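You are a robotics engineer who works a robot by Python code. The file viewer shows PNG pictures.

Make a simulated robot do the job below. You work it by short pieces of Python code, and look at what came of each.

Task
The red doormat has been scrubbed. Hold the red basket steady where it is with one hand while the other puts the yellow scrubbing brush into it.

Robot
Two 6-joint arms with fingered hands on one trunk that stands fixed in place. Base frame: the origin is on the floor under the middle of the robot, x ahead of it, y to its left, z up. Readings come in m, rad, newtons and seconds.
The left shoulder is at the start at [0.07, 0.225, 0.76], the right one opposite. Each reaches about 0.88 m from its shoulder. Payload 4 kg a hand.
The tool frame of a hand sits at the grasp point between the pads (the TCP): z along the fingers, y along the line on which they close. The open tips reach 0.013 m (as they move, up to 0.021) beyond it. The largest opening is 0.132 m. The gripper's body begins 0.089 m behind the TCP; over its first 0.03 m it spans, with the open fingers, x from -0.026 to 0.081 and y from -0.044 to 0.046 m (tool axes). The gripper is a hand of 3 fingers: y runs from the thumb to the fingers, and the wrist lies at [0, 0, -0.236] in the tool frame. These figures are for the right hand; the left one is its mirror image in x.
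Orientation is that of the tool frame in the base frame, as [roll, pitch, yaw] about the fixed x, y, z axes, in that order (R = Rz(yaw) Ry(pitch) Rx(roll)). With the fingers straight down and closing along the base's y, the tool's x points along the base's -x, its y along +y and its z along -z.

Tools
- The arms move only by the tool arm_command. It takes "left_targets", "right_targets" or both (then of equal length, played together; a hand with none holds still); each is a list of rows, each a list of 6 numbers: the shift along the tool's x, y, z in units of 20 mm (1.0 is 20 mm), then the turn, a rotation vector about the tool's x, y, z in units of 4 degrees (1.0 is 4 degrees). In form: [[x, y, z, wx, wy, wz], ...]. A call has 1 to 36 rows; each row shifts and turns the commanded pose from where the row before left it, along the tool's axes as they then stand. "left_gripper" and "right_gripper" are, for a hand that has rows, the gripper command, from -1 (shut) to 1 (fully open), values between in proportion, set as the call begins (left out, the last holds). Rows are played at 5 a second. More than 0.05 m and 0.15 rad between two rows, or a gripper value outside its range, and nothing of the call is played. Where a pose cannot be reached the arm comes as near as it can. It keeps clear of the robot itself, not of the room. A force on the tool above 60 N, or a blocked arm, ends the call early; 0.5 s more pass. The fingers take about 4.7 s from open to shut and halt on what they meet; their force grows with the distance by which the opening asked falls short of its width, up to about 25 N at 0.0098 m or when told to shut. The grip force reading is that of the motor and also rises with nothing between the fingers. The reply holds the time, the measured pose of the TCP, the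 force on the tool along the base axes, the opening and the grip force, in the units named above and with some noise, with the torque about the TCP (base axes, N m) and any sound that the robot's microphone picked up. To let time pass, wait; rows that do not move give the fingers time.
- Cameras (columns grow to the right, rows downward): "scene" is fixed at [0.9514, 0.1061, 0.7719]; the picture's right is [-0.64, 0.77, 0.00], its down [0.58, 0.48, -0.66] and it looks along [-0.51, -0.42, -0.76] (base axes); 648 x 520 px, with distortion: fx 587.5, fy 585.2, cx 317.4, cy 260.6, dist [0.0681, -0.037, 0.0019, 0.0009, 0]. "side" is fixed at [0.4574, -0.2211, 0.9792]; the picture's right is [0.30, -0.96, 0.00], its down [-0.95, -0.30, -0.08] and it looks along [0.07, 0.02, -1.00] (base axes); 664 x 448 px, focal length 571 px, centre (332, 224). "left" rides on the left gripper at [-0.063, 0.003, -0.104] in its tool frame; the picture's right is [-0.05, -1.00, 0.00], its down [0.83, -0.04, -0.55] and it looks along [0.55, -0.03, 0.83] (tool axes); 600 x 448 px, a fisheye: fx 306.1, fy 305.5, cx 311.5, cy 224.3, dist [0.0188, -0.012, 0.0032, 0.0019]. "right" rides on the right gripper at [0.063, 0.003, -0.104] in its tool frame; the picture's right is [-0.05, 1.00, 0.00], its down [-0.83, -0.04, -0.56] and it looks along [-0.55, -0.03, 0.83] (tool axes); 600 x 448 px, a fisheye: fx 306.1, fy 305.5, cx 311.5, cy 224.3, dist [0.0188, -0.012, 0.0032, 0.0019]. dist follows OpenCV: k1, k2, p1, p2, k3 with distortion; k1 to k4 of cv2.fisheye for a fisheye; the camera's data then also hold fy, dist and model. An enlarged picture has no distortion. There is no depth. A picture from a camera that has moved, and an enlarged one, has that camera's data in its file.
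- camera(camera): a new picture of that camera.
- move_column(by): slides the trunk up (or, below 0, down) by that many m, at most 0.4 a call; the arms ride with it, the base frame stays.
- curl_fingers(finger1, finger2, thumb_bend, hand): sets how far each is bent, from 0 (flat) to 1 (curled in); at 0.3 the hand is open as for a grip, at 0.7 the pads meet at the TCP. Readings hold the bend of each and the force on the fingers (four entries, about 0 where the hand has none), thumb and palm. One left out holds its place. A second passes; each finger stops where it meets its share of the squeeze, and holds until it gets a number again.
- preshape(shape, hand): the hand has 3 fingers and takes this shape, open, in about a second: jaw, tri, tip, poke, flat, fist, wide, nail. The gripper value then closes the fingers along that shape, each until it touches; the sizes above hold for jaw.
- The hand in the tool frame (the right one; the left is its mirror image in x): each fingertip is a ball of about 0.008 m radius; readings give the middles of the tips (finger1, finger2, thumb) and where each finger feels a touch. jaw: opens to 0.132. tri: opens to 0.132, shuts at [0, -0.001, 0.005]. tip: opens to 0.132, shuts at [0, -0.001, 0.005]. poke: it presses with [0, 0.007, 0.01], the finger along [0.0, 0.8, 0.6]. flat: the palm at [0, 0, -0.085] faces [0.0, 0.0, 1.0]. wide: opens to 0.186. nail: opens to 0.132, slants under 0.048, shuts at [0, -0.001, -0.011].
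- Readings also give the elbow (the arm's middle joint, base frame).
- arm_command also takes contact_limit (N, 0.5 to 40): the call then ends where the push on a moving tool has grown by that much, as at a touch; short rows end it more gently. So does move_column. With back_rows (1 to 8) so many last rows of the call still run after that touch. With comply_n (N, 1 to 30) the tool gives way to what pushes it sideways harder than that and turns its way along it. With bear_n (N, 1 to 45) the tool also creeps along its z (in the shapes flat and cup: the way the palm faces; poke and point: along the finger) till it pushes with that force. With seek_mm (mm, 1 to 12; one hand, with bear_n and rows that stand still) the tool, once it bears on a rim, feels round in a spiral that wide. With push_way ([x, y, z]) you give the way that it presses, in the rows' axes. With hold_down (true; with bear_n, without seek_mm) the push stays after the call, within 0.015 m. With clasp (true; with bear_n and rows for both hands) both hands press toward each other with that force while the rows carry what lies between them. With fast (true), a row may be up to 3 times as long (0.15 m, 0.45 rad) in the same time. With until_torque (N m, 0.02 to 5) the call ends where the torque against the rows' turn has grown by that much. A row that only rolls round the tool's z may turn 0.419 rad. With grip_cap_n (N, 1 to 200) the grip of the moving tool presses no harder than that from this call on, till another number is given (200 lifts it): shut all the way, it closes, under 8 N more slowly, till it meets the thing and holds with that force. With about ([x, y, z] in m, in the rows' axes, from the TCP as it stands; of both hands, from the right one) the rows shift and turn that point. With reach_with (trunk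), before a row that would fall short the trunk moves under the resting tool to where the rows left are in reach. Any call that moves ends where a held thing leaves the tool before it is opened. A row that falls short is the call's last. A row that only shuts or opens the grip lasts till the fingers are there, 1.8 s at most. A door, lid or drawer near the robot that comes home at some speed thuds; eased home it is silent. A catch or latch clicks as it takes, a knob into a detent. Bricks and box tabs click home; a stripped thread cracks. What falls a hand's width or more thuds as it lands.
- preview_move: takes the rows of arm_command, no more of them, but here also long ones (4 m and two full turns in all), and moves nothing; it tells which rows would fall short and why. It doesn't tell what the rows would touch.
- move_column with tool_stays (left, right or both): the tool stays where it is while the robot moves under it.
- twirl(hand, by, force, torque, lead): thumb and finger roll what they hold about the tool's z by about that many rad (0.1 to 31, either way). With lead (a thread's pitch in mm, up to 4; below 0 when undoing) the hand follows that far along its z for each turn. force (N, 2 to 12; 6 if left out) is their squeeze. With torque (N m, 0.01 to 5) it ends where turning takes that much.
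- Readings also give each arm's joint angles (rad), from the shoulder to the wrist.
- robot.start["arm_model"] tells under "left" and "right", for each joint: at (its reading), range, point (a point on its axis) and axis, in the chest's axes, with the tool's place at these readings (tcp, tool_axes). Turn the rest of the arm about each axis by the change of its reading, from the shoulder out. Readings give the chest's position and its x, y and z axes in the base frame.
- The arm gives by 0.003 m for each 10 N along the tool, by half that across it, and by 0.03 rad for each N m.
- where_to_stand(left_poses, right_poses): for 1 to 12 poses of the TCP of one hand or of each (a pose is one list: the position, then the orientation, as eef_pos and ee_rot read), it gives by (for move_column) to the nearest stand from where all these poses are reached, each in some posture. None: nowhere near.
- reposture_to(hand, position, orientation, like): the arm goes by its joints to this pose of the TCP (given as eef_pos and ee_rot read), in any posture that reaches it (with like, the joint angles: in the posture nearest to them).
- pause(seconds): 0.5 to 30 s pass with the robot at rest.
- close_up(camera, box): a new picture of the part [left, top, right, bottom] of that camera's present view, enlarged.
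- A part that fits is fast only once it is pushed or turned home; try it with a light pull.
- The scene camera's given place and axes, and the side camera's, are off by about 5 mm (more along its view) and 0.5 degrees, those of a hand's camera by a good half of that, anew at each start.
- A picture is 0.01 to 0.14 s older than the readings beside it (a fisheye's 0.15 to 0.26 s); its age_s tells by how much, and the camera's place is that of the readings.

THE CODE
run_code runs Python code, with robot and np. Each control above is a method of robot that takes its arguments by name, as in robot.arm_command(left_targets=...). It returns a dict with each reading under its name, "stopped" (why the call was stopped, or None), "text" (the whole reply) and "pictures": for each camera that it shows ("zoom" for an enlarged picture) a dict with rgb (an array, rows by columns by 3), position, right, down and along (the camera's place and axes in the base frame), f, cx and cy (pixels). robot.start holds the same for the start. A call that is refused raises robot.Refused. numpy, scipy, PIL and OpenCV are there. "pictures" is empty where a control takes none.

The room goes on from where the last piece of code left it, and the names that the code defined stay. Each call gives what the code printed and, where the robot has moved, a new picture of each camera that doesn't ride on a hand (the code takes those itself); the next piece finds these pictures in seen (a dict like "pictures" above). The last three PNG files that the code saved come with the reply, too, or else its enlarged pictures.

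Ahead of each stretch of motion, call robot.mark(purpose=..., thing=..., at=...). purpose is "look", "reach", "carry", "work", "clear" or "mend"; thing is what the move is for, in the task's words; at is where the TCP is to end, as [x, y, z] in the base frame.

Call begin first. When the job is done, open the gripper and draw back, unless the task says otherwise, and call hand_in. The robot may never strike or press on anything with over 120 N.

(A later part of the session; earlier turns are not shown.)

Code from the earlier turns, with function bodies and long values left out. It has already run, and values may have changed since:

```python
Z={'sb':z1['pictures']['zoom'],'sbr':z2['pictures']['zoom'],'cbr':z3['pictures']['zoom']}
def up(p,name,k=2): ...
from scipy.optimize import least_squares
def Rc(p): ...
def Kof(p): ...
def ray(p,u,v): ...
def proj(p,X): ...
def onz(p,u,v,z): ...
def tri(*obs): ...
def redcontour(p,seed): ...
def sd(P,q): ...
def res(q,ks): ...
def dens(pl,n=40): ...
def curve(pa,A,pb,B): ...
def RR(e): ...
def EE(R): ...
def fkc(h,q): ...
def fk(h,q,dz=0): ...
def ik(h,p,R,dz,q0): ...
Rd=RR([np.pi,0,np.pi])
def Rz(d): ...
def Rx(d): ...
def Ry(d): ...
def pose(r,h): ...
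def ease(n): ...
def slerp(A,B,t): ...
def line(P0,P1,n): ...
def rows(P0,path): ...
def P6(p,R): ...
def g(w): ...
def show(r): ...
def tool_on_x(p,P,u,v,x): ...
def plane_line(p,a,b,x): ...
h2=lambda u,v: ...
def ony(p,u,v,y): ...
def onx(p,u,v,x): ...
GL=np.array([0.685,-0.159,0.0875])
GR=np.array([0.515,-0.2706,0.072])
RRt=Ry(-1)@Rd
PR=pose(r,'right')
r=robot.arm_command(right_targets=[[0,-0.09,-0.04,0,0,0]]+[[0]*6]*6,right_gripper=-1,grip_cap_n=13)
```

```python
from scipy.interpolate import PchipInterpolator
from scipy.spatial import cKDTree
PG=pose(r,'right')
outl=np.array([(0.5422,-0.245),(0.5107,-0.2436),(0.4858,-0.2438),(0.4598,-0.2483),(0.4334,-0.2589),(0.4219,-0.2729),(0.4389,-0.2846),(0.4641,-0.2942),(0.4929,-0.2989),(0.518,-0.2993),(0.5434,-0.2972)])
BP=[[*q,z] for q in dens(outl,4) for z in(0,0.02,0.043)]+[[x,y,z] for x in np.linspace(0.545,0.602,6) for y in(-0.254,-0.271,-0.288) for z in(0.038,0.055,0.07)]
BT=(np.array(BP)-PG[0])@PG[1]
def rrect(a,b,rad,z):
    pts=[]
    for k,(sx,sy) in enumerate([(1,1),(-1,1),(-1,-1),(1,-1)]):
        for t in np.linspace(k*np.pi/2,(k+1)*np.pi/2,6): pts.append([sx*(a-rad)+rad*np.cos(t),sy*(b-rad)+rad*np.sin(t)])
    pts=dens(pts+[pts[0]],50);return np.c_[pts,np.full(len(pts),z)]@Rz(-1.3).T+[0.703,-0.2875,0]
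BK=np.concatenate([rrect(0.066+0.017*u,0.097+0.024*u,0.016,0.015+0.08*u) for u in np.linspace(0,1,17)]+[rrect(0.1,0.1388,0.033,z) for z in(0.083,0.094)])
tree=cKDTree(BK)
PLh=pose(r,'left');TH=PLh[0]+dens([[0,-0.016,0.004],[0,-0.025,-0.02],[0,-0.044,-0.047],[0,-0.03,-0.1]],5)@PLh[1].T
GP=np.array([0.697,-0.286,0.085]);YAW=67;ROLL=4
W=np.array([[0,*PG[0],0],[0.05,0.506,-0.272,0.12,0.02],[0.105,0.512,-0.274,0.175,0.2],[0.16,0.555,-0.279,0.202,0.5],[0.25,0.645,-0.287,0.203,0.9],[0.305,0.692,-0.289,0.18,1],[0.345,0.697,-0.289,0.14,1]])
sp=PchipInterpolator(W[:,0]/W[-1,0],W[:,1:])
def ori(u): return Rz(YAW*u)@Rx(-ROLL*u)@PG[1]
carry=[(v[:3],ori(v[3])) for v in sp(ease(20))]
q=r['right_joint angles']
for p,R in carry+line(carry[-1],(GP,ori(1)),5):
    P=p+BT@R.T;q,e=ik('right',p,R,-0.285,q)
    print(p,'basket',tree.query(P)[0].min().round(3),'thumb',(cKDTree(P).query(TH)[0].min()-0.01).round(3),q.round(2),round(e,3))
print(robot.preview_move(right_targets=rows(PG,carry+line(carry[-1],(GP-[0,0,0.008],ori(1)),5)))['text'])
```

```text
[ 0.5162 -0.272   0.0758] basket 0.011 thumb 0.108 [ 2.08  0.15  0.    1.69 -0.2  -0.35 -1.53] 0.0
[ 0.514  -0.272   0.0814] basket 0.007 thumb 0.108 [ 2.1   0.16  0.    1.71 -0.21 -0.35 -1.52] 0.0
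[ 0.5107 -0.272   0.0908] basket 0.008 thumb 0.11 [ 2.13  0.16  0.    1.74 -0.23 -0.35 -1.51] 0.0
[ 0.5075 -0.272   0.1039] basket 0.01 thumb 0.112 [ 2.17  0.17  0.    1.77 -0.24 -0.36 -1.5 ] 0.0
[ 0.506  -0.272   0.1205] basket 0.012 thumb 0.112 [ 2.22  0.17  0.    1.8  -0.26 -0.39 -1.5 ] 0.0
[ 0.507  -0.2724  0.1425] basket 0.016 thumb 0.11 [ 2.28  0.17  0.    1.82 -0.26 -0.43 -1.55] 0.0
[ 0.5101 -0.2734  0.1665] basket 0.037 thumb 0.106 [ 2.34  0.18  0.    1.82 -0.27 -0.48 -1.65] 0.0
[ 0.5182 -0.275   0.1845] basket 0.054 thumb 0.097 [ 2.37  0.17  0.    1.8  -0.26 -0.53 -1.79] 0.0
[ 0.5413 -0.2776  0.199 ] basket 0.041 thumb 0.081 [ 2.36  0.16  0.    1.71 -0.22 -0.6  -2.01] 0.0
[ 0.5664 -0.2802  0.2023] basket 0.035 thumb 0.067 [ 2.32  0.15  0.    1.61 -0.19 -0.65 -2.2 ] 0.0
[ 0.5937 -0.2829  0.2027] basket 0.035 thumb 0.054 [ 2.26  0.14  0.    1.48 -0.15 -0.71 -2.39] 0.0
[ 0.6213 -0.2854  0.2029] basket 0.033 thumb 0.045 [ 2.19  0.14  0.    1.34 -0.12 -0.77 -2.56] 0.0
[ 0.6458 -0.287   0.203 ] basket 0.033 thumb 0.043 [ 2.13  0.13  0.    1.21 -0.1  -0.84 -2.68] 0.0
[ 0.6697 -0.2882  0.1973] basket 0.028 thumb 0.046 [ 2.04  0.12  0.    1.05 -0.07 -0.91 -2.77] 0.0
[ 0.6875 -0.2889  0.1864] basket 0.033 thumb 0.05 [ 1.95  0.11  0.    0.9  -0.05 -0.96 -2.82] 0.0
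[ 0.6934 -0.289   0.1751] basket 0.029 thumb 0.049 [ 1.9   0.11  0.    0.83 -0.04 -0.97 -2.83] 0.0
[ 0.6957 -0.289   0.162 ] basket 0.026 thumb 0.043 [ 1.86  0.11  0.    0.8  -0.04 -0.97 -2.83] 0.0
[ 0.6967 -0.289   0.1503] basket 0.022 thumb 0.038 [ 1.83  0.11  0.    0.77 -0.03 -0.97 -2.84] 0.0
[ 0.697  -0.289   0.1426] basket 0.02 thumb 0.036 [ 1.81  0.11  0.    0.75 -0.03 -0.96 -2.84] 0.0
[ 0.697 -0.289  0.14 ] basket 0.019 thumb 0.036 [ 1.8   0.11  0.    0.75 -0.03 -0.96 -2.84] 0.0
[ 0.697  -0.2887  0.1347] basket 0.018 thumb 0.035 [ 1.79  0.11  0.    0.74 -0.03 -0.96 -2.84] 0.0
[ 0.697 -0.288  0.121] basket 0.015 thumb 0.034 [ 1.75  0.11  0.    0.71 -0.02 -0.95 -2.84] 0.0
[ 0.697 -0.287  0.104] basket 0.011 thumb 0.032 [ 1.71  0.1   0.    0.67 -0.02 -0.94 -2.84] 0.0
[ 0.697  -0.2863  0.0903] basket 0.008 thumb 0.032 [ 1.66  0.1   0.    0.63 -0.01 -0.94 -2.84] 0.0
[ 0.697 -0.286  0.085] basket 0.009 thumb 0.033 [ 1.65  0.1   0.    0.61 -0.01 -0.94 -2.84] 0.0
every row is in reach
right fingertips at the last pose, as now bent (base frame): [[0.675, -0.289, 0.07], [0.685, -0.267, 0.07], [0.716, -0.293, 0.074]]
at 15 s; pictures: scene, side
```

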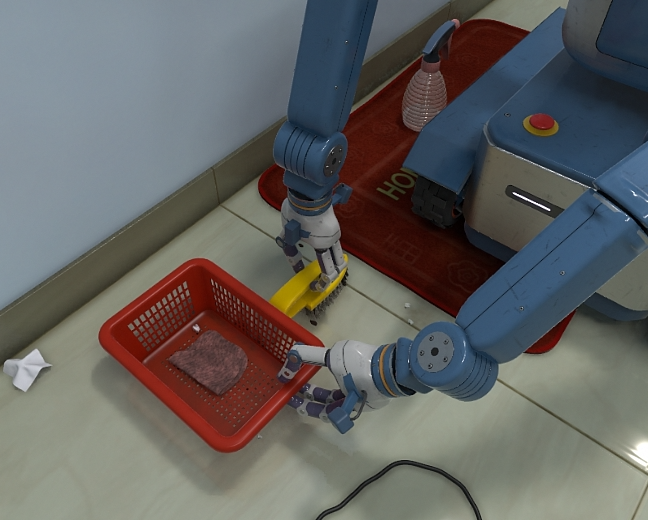

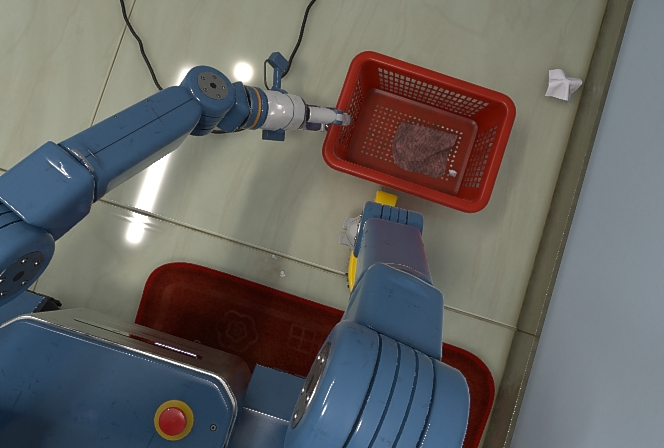

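```python
W=np.array([[0,*PG[0],0],[0.05,0.505,-0.272,0.12,0.02],[0.105,0.512,-0.274,0.175,0.2],[0.16,0.555,-0.279,0.200,0.5],[0.25,0.645,-0.285,0.201,0.9],[0.305,0.690,-0.285,0.178,1],[0.36,0.695,-0.282,0.122,1]])
sp=PchipInterpolator(W[:,0]/W[-1,0],W[:,1:])
carry=[(v[:3],ori(v[3])) for v in sp(ease(24))]
rw=np.array(rows(PG,carry));print(np.linalg.norm(rw[:,:3],axis=1).max()*0.02,np.radians(np.linalg.norm(rw[:,3:],axis=1).max()*4))
print([round(float(tree.query(p+BT@R.T)[0].min()),3) for p,R in carry])
GP=np.array([0.695,-0.280,0.083])
robot.mark(purpose='carry',thing='yellow scrubbing brush',at=GP.tolist())
r=robot.arm_command(right_targets=rw.tolist())
show(r);print(r['right_fingertips'],r.get('right_touch'))
Z['R7']=robot.camera(camera='right')['pictures']['right'];up(Z['R7'],'a.png')
Z['L7']=robot.camera(camera='left')['pictures']['left'];up(Z['L7'],'b.png')
Z['c7']=robot.close_up(camera='scene',box=[80,245,340,460])['pictures']['zoom'];up(Z['c7'],'c.png')
```

```text
0.02444081992489922 0.15539341423820213
[0.012, 0.008, 0.006, 0.01, 0.013, 0.013, 0.016, 0.034, 0.049, 0.045, 0.036, 0.034, 0.032, 0.031, 0.03, 0.027, 0.029, 0.033, 0.031, 0.027, 0.025, 0.023, 0.021, 0.021]
Traceback (most recent call last):
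  File "code22", line 8, in <module>
    r=robot.arm_command(right_targets=rw.tolist())
Refused: row 11 steps farther than a row can; nothing moved
at 15 s; pictures: scene, side
```

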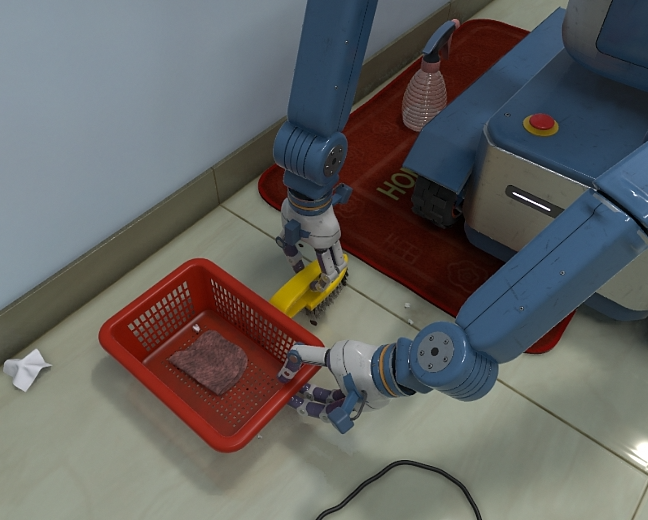

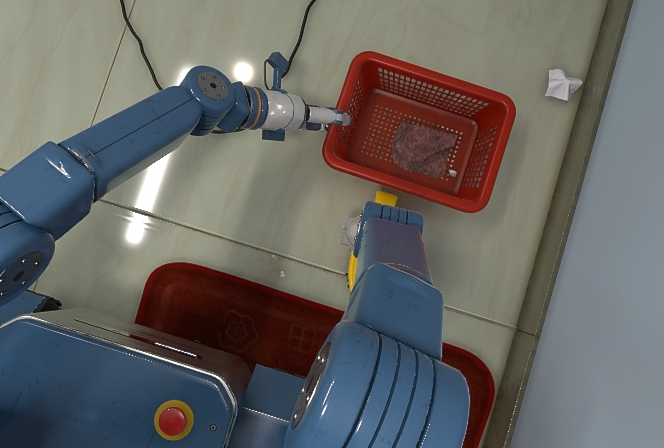

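```python
W=np.array([[0,*PG[0],0],[0.02,0.508,-0.272,0.091,0.0],[0.05,0.504,-0.272,0.12,0.04],[0.105,0.512,-0.274,0.175,0.24],[0.16,0.555,-0.279,0.200,0.5],[0.25,0.645,-0.285,0.201,0.89],[0.305,0.690,-0.285,0.178,1],[0.36,0.695,-0.282,0.122,1]])
sp=PchipInterpolator(W[:,0]/W[-1,0],W[:,1:])
carry=[(v[:3],ori(v[3])) for v in sp(ease(24))]
rw=np.array(rows(PG,carry));mr=np.radians(np.linalg.norm(rw[:,3:],axis=1).max()*4);print(mr)
cl=[round(float(tree.query(p+BT@R.T)[0].min()),3) for p,R in carry];print(cl)
assert mr<0.148 and min(cl)>0.006
robot.mark(purpose='carry',thing='yellow scrubbing brush',at=GP.tolist())
r=robot.arm_command(right_targets=rw.tolist())
show(r);print(r['right_fingertips'],r.get('right_touch'))
Z['R7']=robot.camera(camera='right')['pictures']['right'];up(Z['R7'],'a.png')
Z['L7']=robot.camera(camera='left')['pictures']['left'];up(Z['L7'],'b.png')
Z['c7']=robot.close_up(camera='scene',box=[80,245,340,460])['pictures']['zoom'];up(Z['c7'],'c.png')
```

```text
0.13368146586506827
[0.012, 0.009, 0.008, 0.011, 0.014, 0.014, 0.017, 0.034, 0.049, 0.045, 0.036, 0.034, 0.032, 0.031, 0.03, 0.027, 0.029, 0.033, 0.031, 0.027, 0.025, 0.023, 0.021, 0.021]
t 20.6 stopped None [-0.008, 0.832] [0.9998, 0.0, -0.0195]
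left eef_pos=[0.6829, -0.1596, 0.0851] ee_rot=[-2.28, 0.204, -2.929] ft_force=[-0.6, 0.4, 0.6] opening=0.0083 gripper_force=8.3 finger forces=[5.2, 2.3, 0.0, 0.0, 6.8, 0.0] joint angles=[1.525, -0.375, 0.0, 0.665, 1.328, -0.595, 0.986]
right eef_pos=[0.6957, -0.2819, 0.1193] ee_rot=[-3.08, 0.016, -1.97] ft_force=[0.4, 0.4, -1.0] opening=0.0238 gripper_force=12.8 finger forces=[5.9, 5.7, 0.1, 0.0, 11.6, 0.0] joint angles=[1.78, 0.094, 0.0, 0.766, -0.03, -0.93, -2.82]
[[0.0118, 0.0183, 0.0044], [-0.0121, 0.0191, 0.0051], [-0.0004, -0.0212, 0.0045]] [[0.0107, 0.0124, 0.0045], [-0.0124, 0.0136, 0.0048], [0.0, -0.0149, 0.0038]]
at 21 s; pictures: scene, side, a.png, b.png, c.png
```

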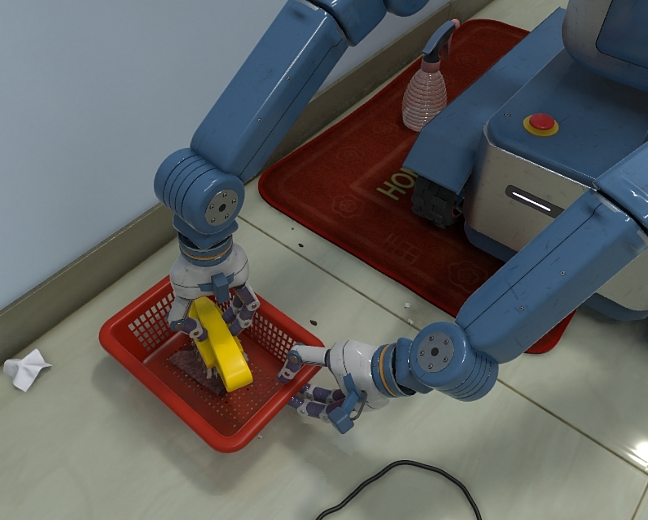

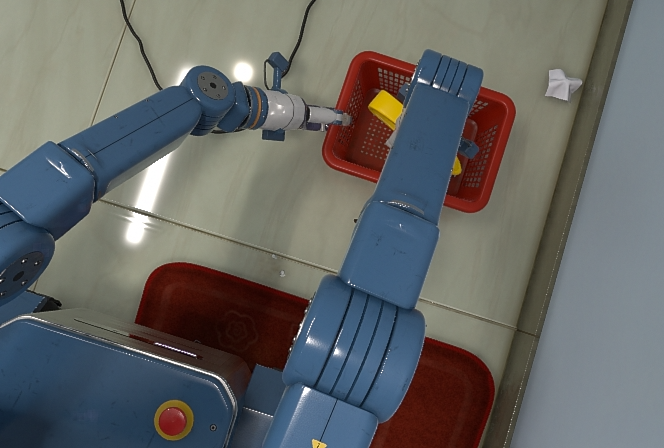

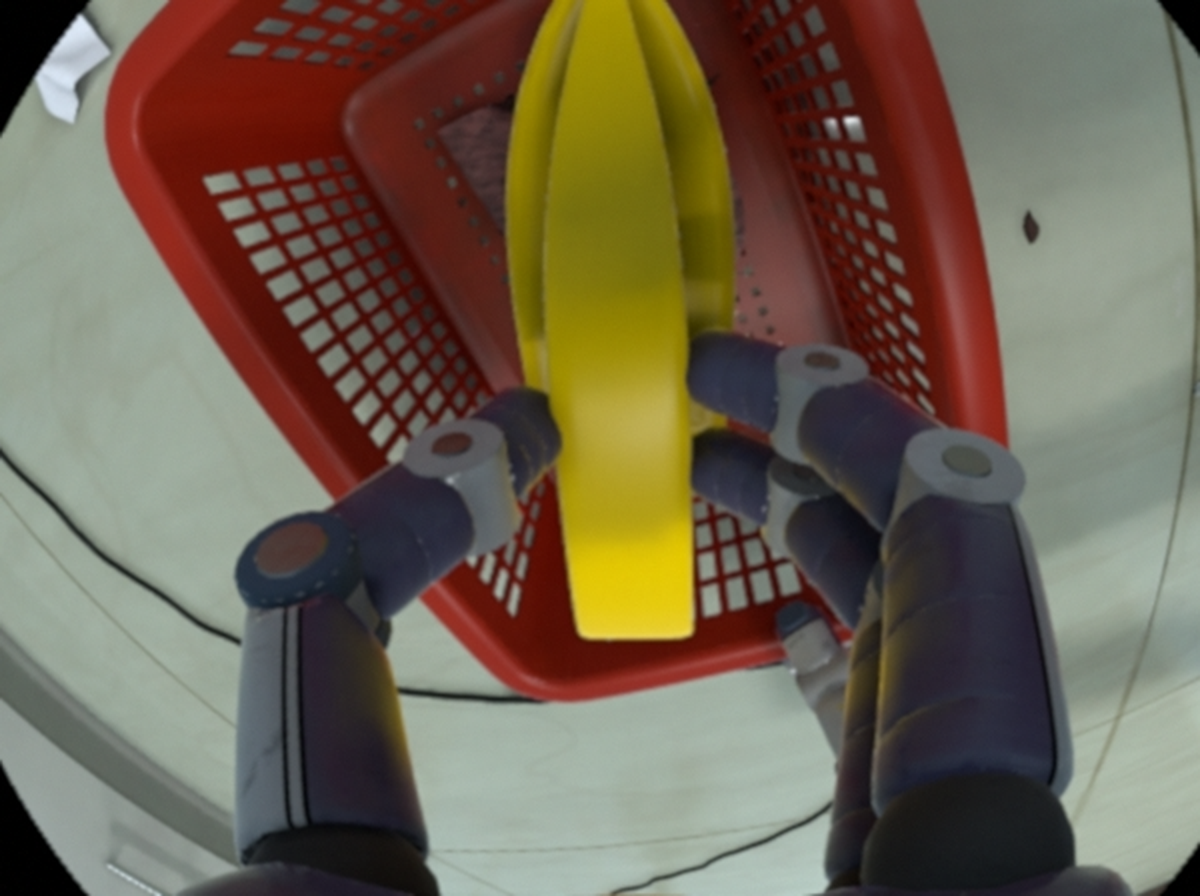

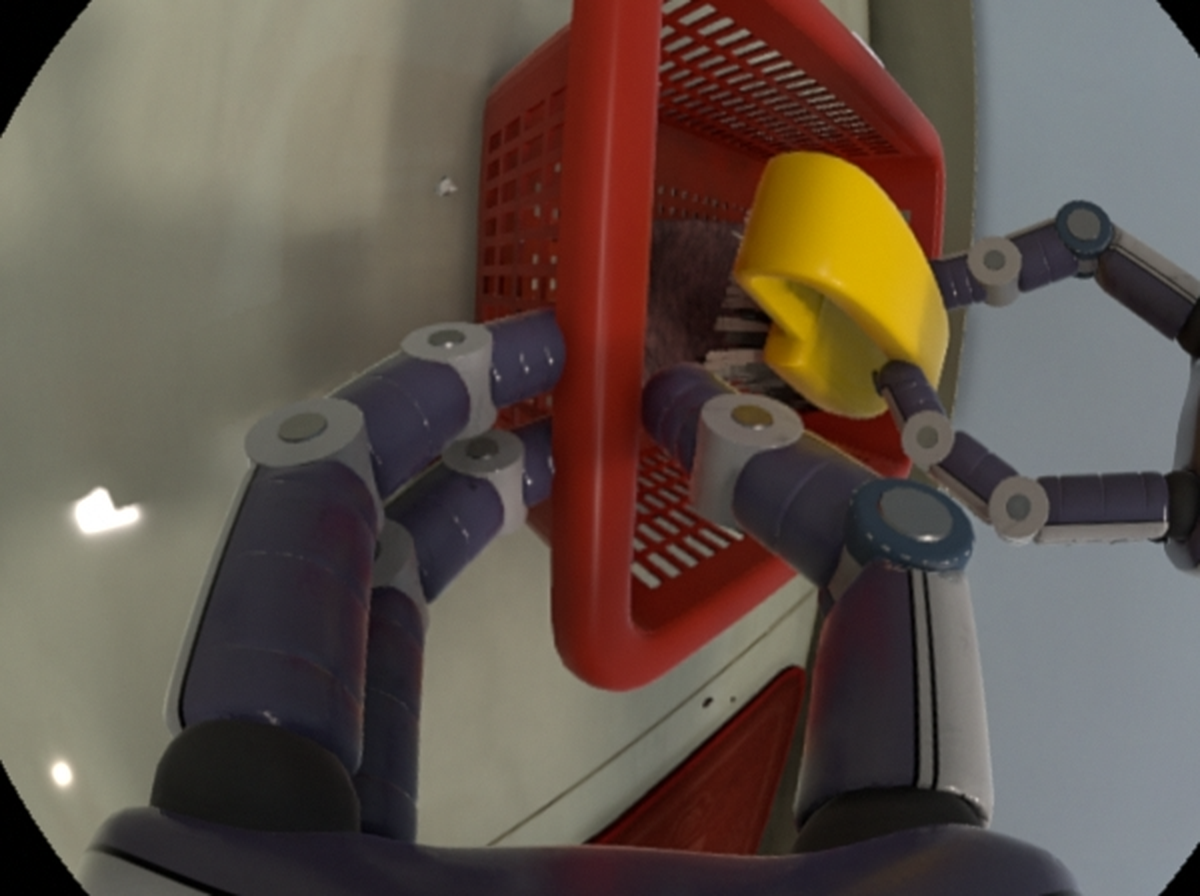

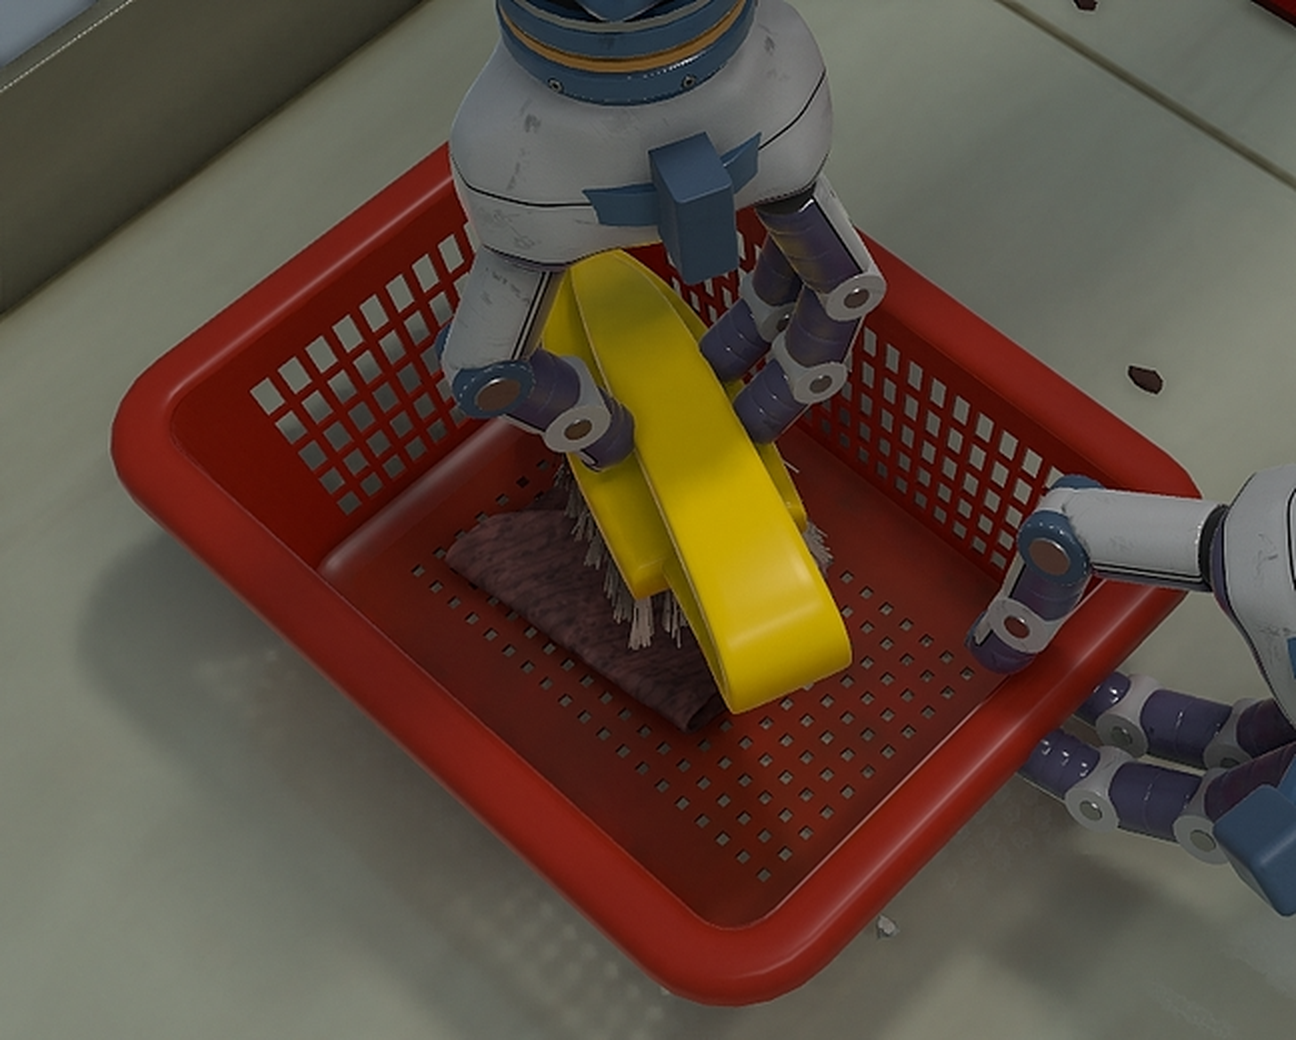

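```python
PR=pose(r,'right')
zs=[0.1145,0.1095,0.1045,0.0995,0.095,0.0915,0.0885,0.086,0.0835,0.081,0.0785,0.076]
path=[(np.array([0.695,PR[0][1]+(-0.280-PR[0][1])*min(1,(i+1)/5),z]),PR[1]) for i,z in enumerate(zs)]
robot.mark(purpose='carry',thing='yellow scrubbing brush',at=GP.tolist())
r=robot.arm_command(right_targets=rows(PR,path),contact_limit=2.5)
show(r);print(r['right_fingertips'],r.get('right_touch'),r['right_ft_torque'])
Z['R8']=robot.camera(camera='right')['pictures']['right'];up(Z['R8'],'a.png')
Z['L8']=robot.camera(camera='left')['pictures']['left'];up(Z['L8'],'b.png')
Z['c8']=robot.close_up(camera='scene',box=[150,290,290,420])['pictures']['zoom'];up(Z['c8'],'c.png')
```

```text
t 23.3 stopped None [-0.008, 0.832] [0.9998, 0.0, -0.0193]
left eef_pos=[0.6829, -0.1596, 0.0852] ee_rot=[-2.28, 0.204, -2.929] ft_force=[0.1, 0.6, 0.1] opening=0.0082 gripper_force=8.2 finger forces=[5.4, 2.2, 0.0, 0.0, 6.6, 0.0] joint angles=[1.525, -0.375, 0.0, 0.665, 1.328, -0.595, 0.986]
right eef_pos=[0.6937, -0.2799, 0.0781] ee_rot=[-3.079, 0.013, -1.971] ft_force=[0.1, 0.4, 0.9] opening=0.0238 gripper_force=13.3 finger forces=[5.5, 5.9, 0.0, 0.0, 11.5, 0.0] joint angles=[1.672, 0.089, 0.0, 0.688, -0.017, -0.902, -2.822]
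[[0.0124, 0.0184, 0.0053], [-0.0121, 0.0191, 0.0051], [-0.0004, -0.0212, 0.0045]] [[0.0107, 0.0131, 0.005], [-0.012, 0.0134, 0.0053], [-0.0003, -0.0141, 0.0041]] [-0.02, 0.02, -0.03]
at 23 s; pictures: scene, side, a.png, b.png, c.png
```

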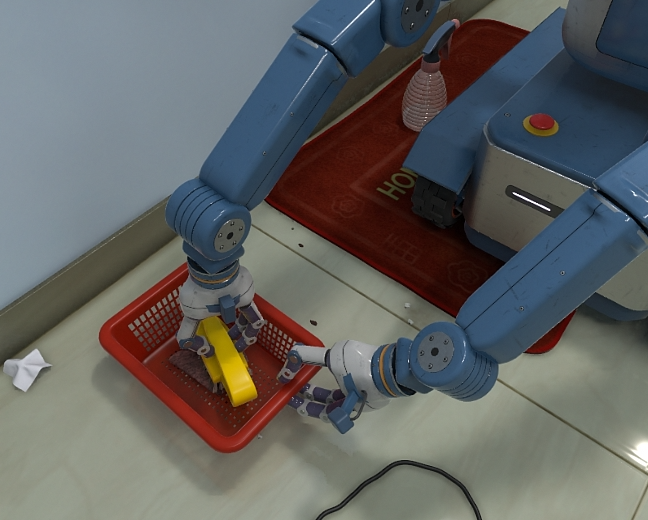

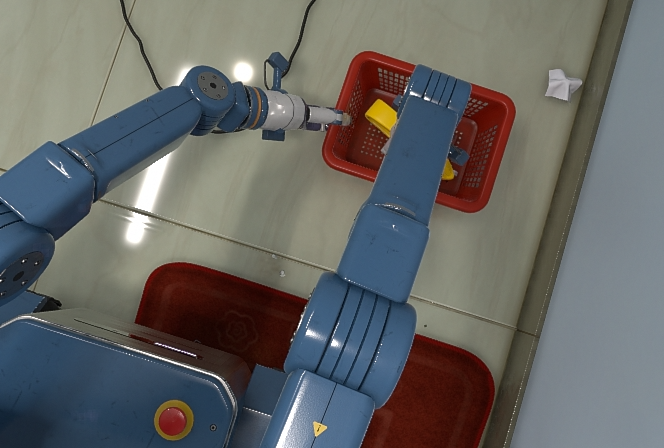

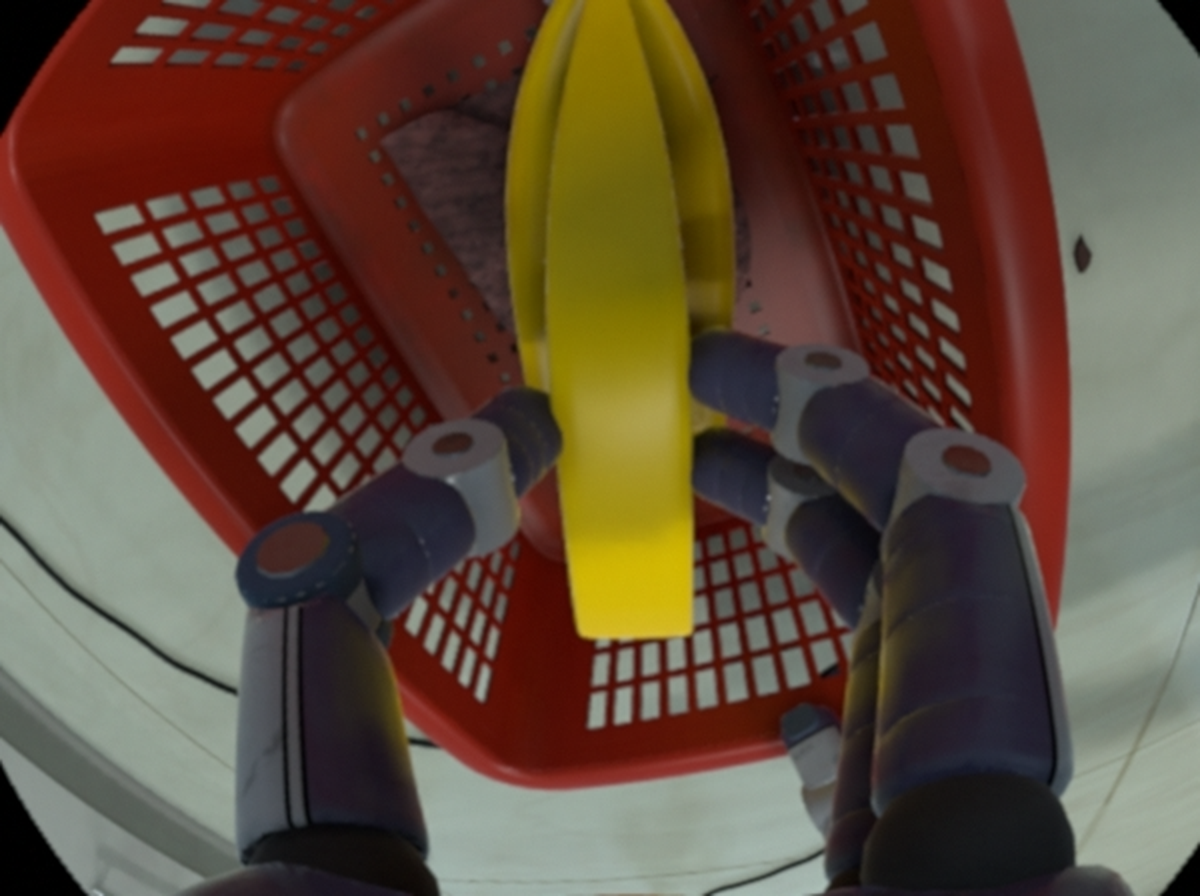

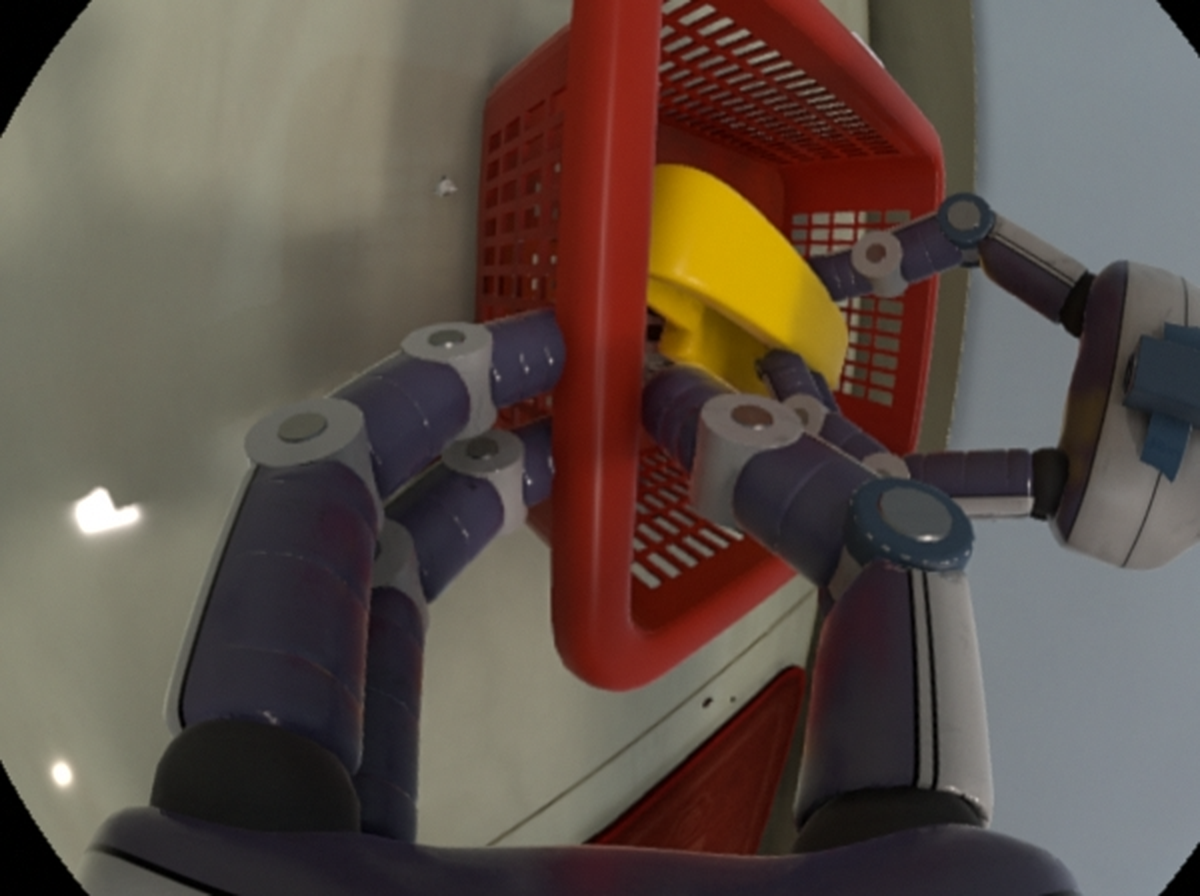

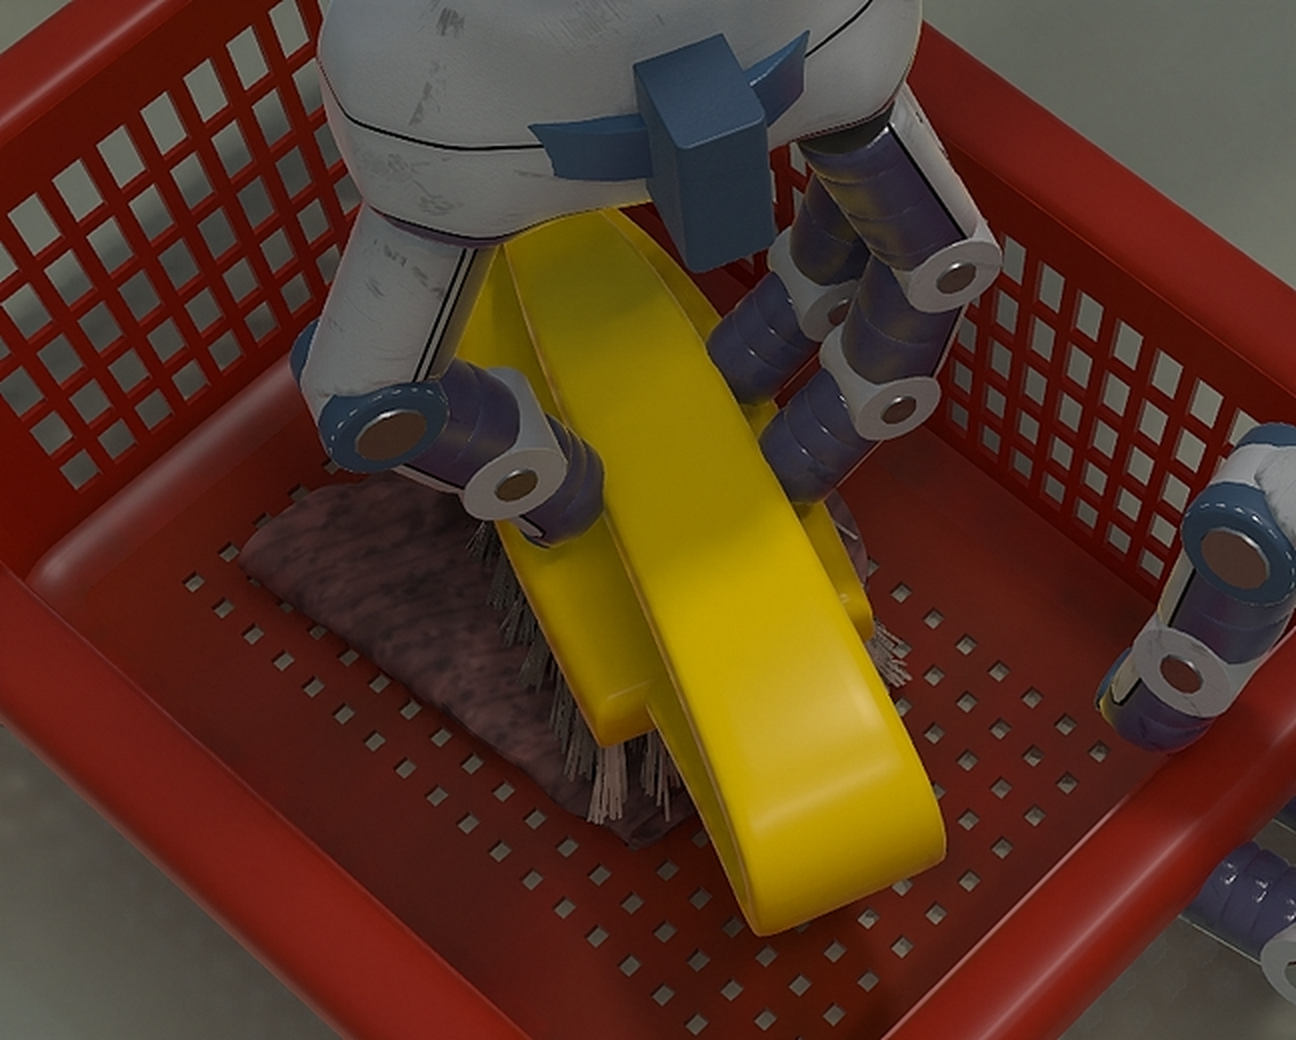

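```python
END=np.array([0.665,-0.29,0.235])
robot.mark(purpose='clear',thing='yellow scrubbing brush',at=END.tolist())
r=robot.arm_command(right_targets=[[0]*6],right_gripper=g(0.052))
show(r)
assert r['stopped'] is None and max(r['right_finger forces'])<0.5 and r['right_opening']>0.046
PR=pose(r,'right')
sp=PchipInterpolator([0,0.4,1],[PR[0],PR[0]+[-0.002,0,0.062],END])
path=[(v,PR[1]) for v in sp(ease(9))]
r=robot.arm_command(right_targets=rows(PR,path))
show(r)
Z['R9']=robot.camera(camera='right')['pictures']['right'];up(Z['R9'],'a.png')
Z['L9']=robot.camera(camera='left')['pictures']['left'];up(Z['L9'],'b.png')
Z['c9']=robot.close_up(camera='scene',box=[80,245,340,460])['pictures']['zoom'];up(Z['c9'],'c.png')
```

```text
t 24.4 stopped None [-0.008, 0.832] [0.9998, 0.0, -0.0194]
left eef_pos=[0.6829, -0.1596, 0.0852] ee_rot=[-2.28, 0.204, -2.929] ft_force=[-0.1, -1.0, -0.2] opening=0.0082 gripper_force=8.0 finger forces=[5.1, 2.3, 0.1, 0.0, 6.7, 0.0] joint angles=[1.525, -0.375, 0.0, 0.665, 1.328, -0.595, 0.986]
right eef_pos=[0.6936, -0.2793, 0.0774] ee_rot=[-3.079, 0.012, -1.969] ft_force=[-0.5, 0.7, 0.3] opening=0.0521 gripper_force=0.0 finger forces=[0.0, 0.0, 0.0, 0.1, 0.1, 0.0] joint angles=[1.667, 0.089, 0.0, 0.679, -0.017, -0.906, -2.822]
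t 27.1 stopped None [-0.008, 0.832] [0.9998, 0.0, -0.0193]
left eef_pos=[0.6829, -0.1596, 0.0852] ee_rot=[-2.28, 0.204, -2.929] ft_force=[-0.5, -0.5, 0.4] opening=0.0082 gripper_force=7.5 finger forces=[5.2, 2.5, 0.1, 0.0, 6.7, 0.1] joint angles=[1.525, -0.375, 0.0, 0.665, 1.328, -0.595, 0.986]
right eef_pos=[0.6666, -0.2914, 0.2365] ee_rot=[-3.079, 0.016, -1.969] ft_force=[-0.1, -0.2, 0.0] opening=0.0521 gripper_force=0.0 finger forces=[0.1, 0.1, 0.1, 0.0, 0.0, 0.1] joint angles=[2.142, 0.129, 0.0, 1.108, -0.089, -0.948, -2.806]
at 27 s; pictures: scene, side, a.png, b.png, c.png
```

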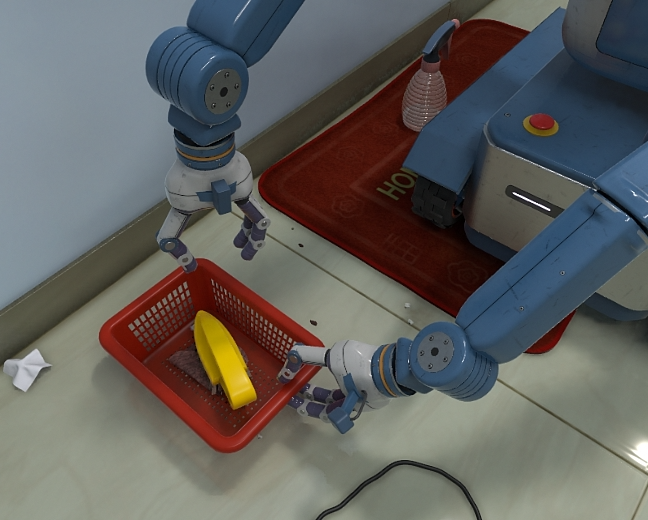

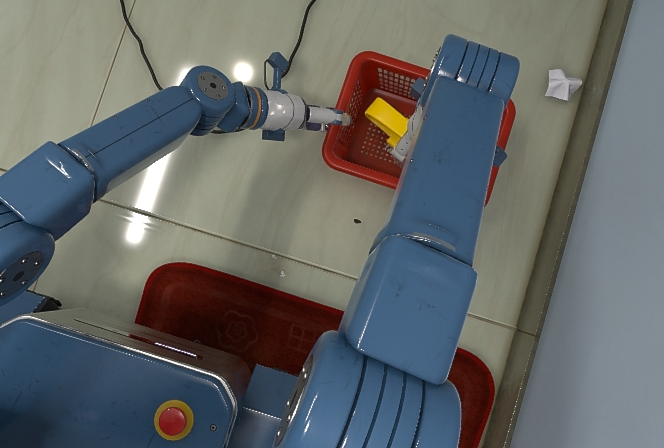

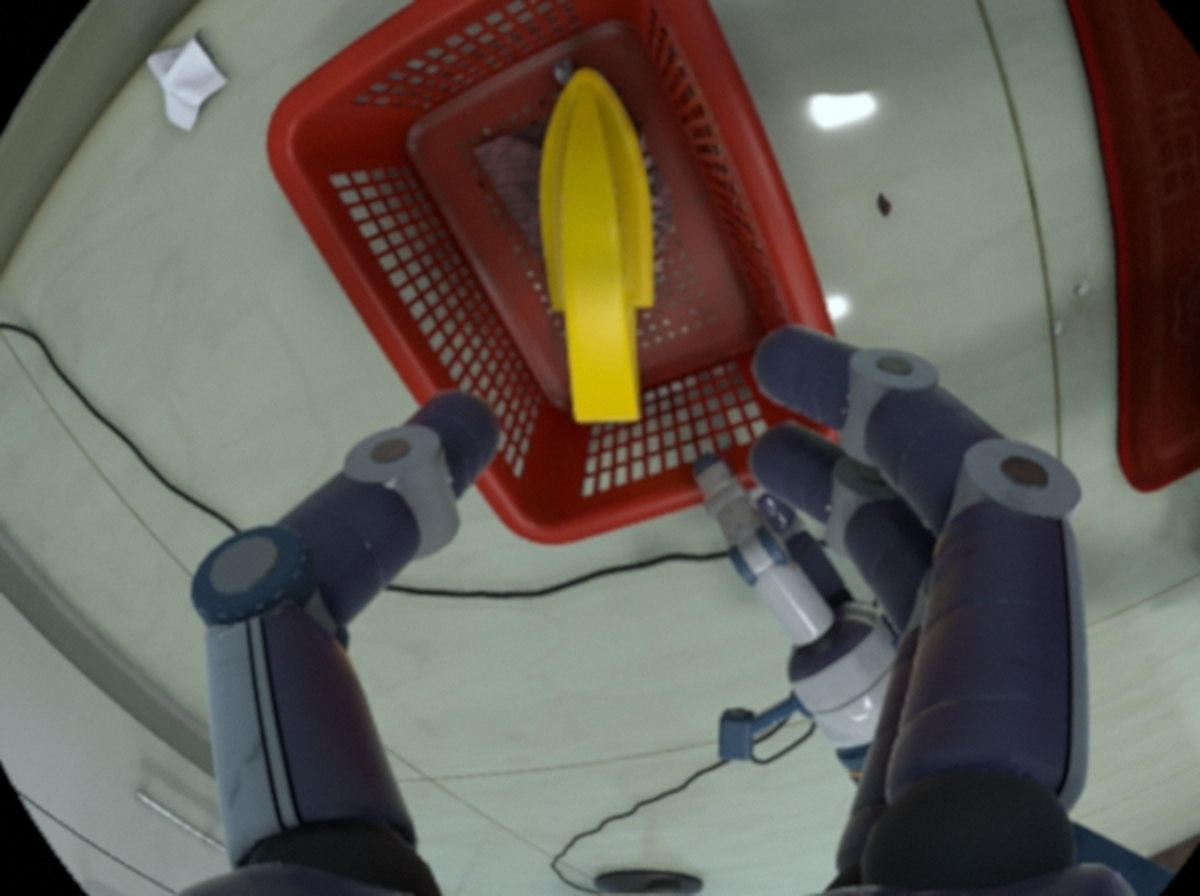

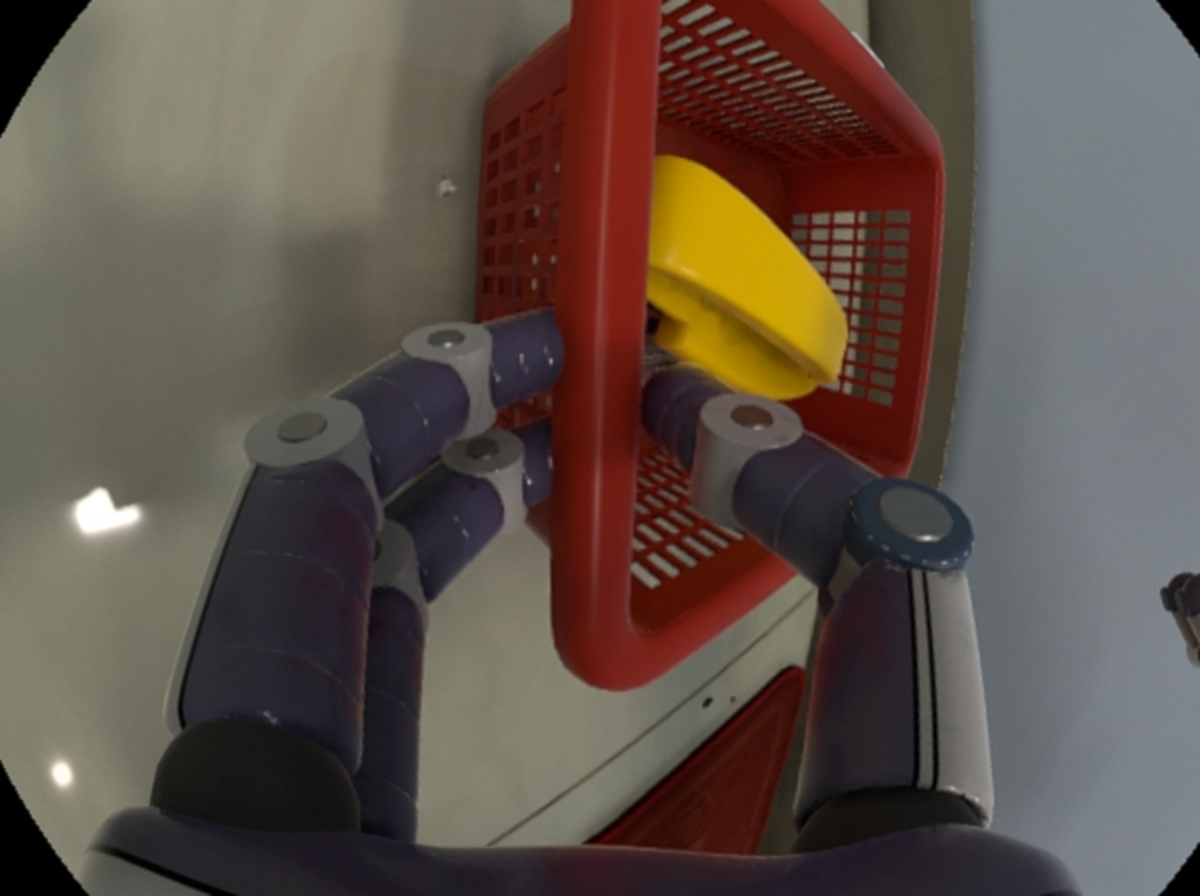

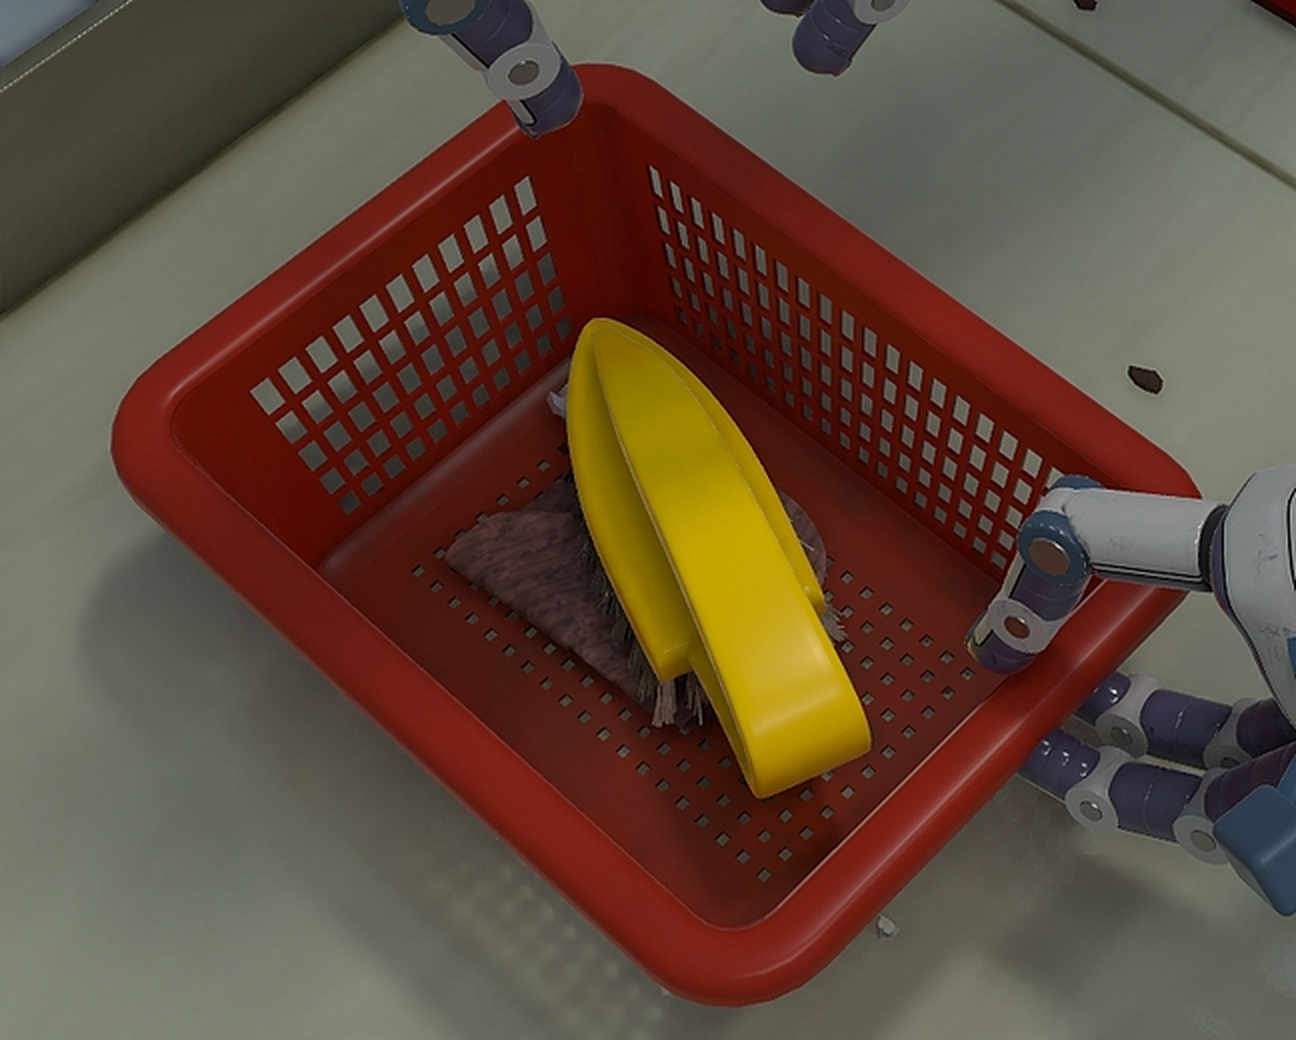

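```python
PL=pose(r,'left');EL=PL[0]-0.16*PL[1][:,2]
print(robot.preview_move(left_targets=rows(PL,line(PL,(EL,PL[1]),9)))['text'].split('\n')[0])
robot.mark(purpose='clear',thing='red basket',at=EL.tolist())
r=robot.arm_command(left_targets=[[0]*6],left_gripper=g(0.048))
show(r)
assert r['stopped'] is None and max(r['left_finger forces'])<0.5 and r['left_opening']>0.04
PL=pose(r,'left')
r=robot.arm_command(left_targets=rows(PL,line(PL,(EL,PL[1]),9)),left_gripper=g(0.09))
show(r)
Z['c10']=robot.close_up(camera='scene',box=[80,245,340,460])['pictures']['zoom'];up(Z['c10'],'c.png')
for k in('cb','c10'):
    c=redcontour(Z[k],(100,225));P=np.array([onz(Z[k],*q,0.091) for q in c[::4]])
    print(k,least_squares(lambda q:sd(P,q),[0.70,-0.29,0,0.1,0.135,0.03],loss='cauchy',f_scale=0.002).x)
```

```text
every row is in reach
t 28.3 stopped None [-0.008, 0.832] [0.9998, 0.0, -0.0192]
left eef_pos=[0.683, -0.1595, 0.0854] ee_rot=[-2.283, 0.207, -2.928] ft_force=[-0.6, -0.2, -0.3] opening=0.0473 gripper_force=0.0 finger forces=[0.0, 0.1, 0.1, 0.1, 0.0, 0.0] joint angles=[1.527, -0.375, 0.0, 0.667, 1.328, -0.593, 0.984]
right eef_pos=[0.6666, -0.2913, 0.2365] ee_rot=[-3.079, 0.012, -1.969] ft_force=[0.4, 0.4, -0.6] opening=0.0521 gripper_force=0.1 finger forces=[0.0, 0.0, 0.0, 0.0, 0.0, 0.0] joint angles=[2.142, 0.129, 0.0, 1.108, -0.089, -0.948, -2.806]
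t 30.4 stopped None [-0.008, 0.832] [0.9998, 0.0, -0.0192]
left eef_pos=[0.6365, -0.0442, 0.1884] ee_rot=[-2.28, 0.211, -2.925] ft_force=[0.5, 0.2, -0.7] opening=0.0866 gripper_force=0.1 finger forces=[0.0, 0.0, 0.0, 0.0, 0.0, 0.0] joint angles=[2.063, -0.264, 0.0, 1.468, 1.693, -0.775, 0.503]
right eef_pos=[0.6665, -0.2913, 0.2365] ee_rot=[-3.079, 0.012, -1.969] ft_force=[0.5, 0.5, 0.1] opening=0.0521 gripper_force=0.1 finger forces=[0.0, 0.0, 0.0, 0.0, 0.0, 0.1] joint angles=[2.14, 0.129, 0.0, 1.108, -0.089, -0.948, -2.806]
cb [ 0.7025 -0.2877 -0.0247  0.1     0.1389  0.0325]
c10 [ 0.7022 -0.2855 -0.0255  0.1     0.1387  0.0332]
at 30 s; pictures: scene, side, c.png
```

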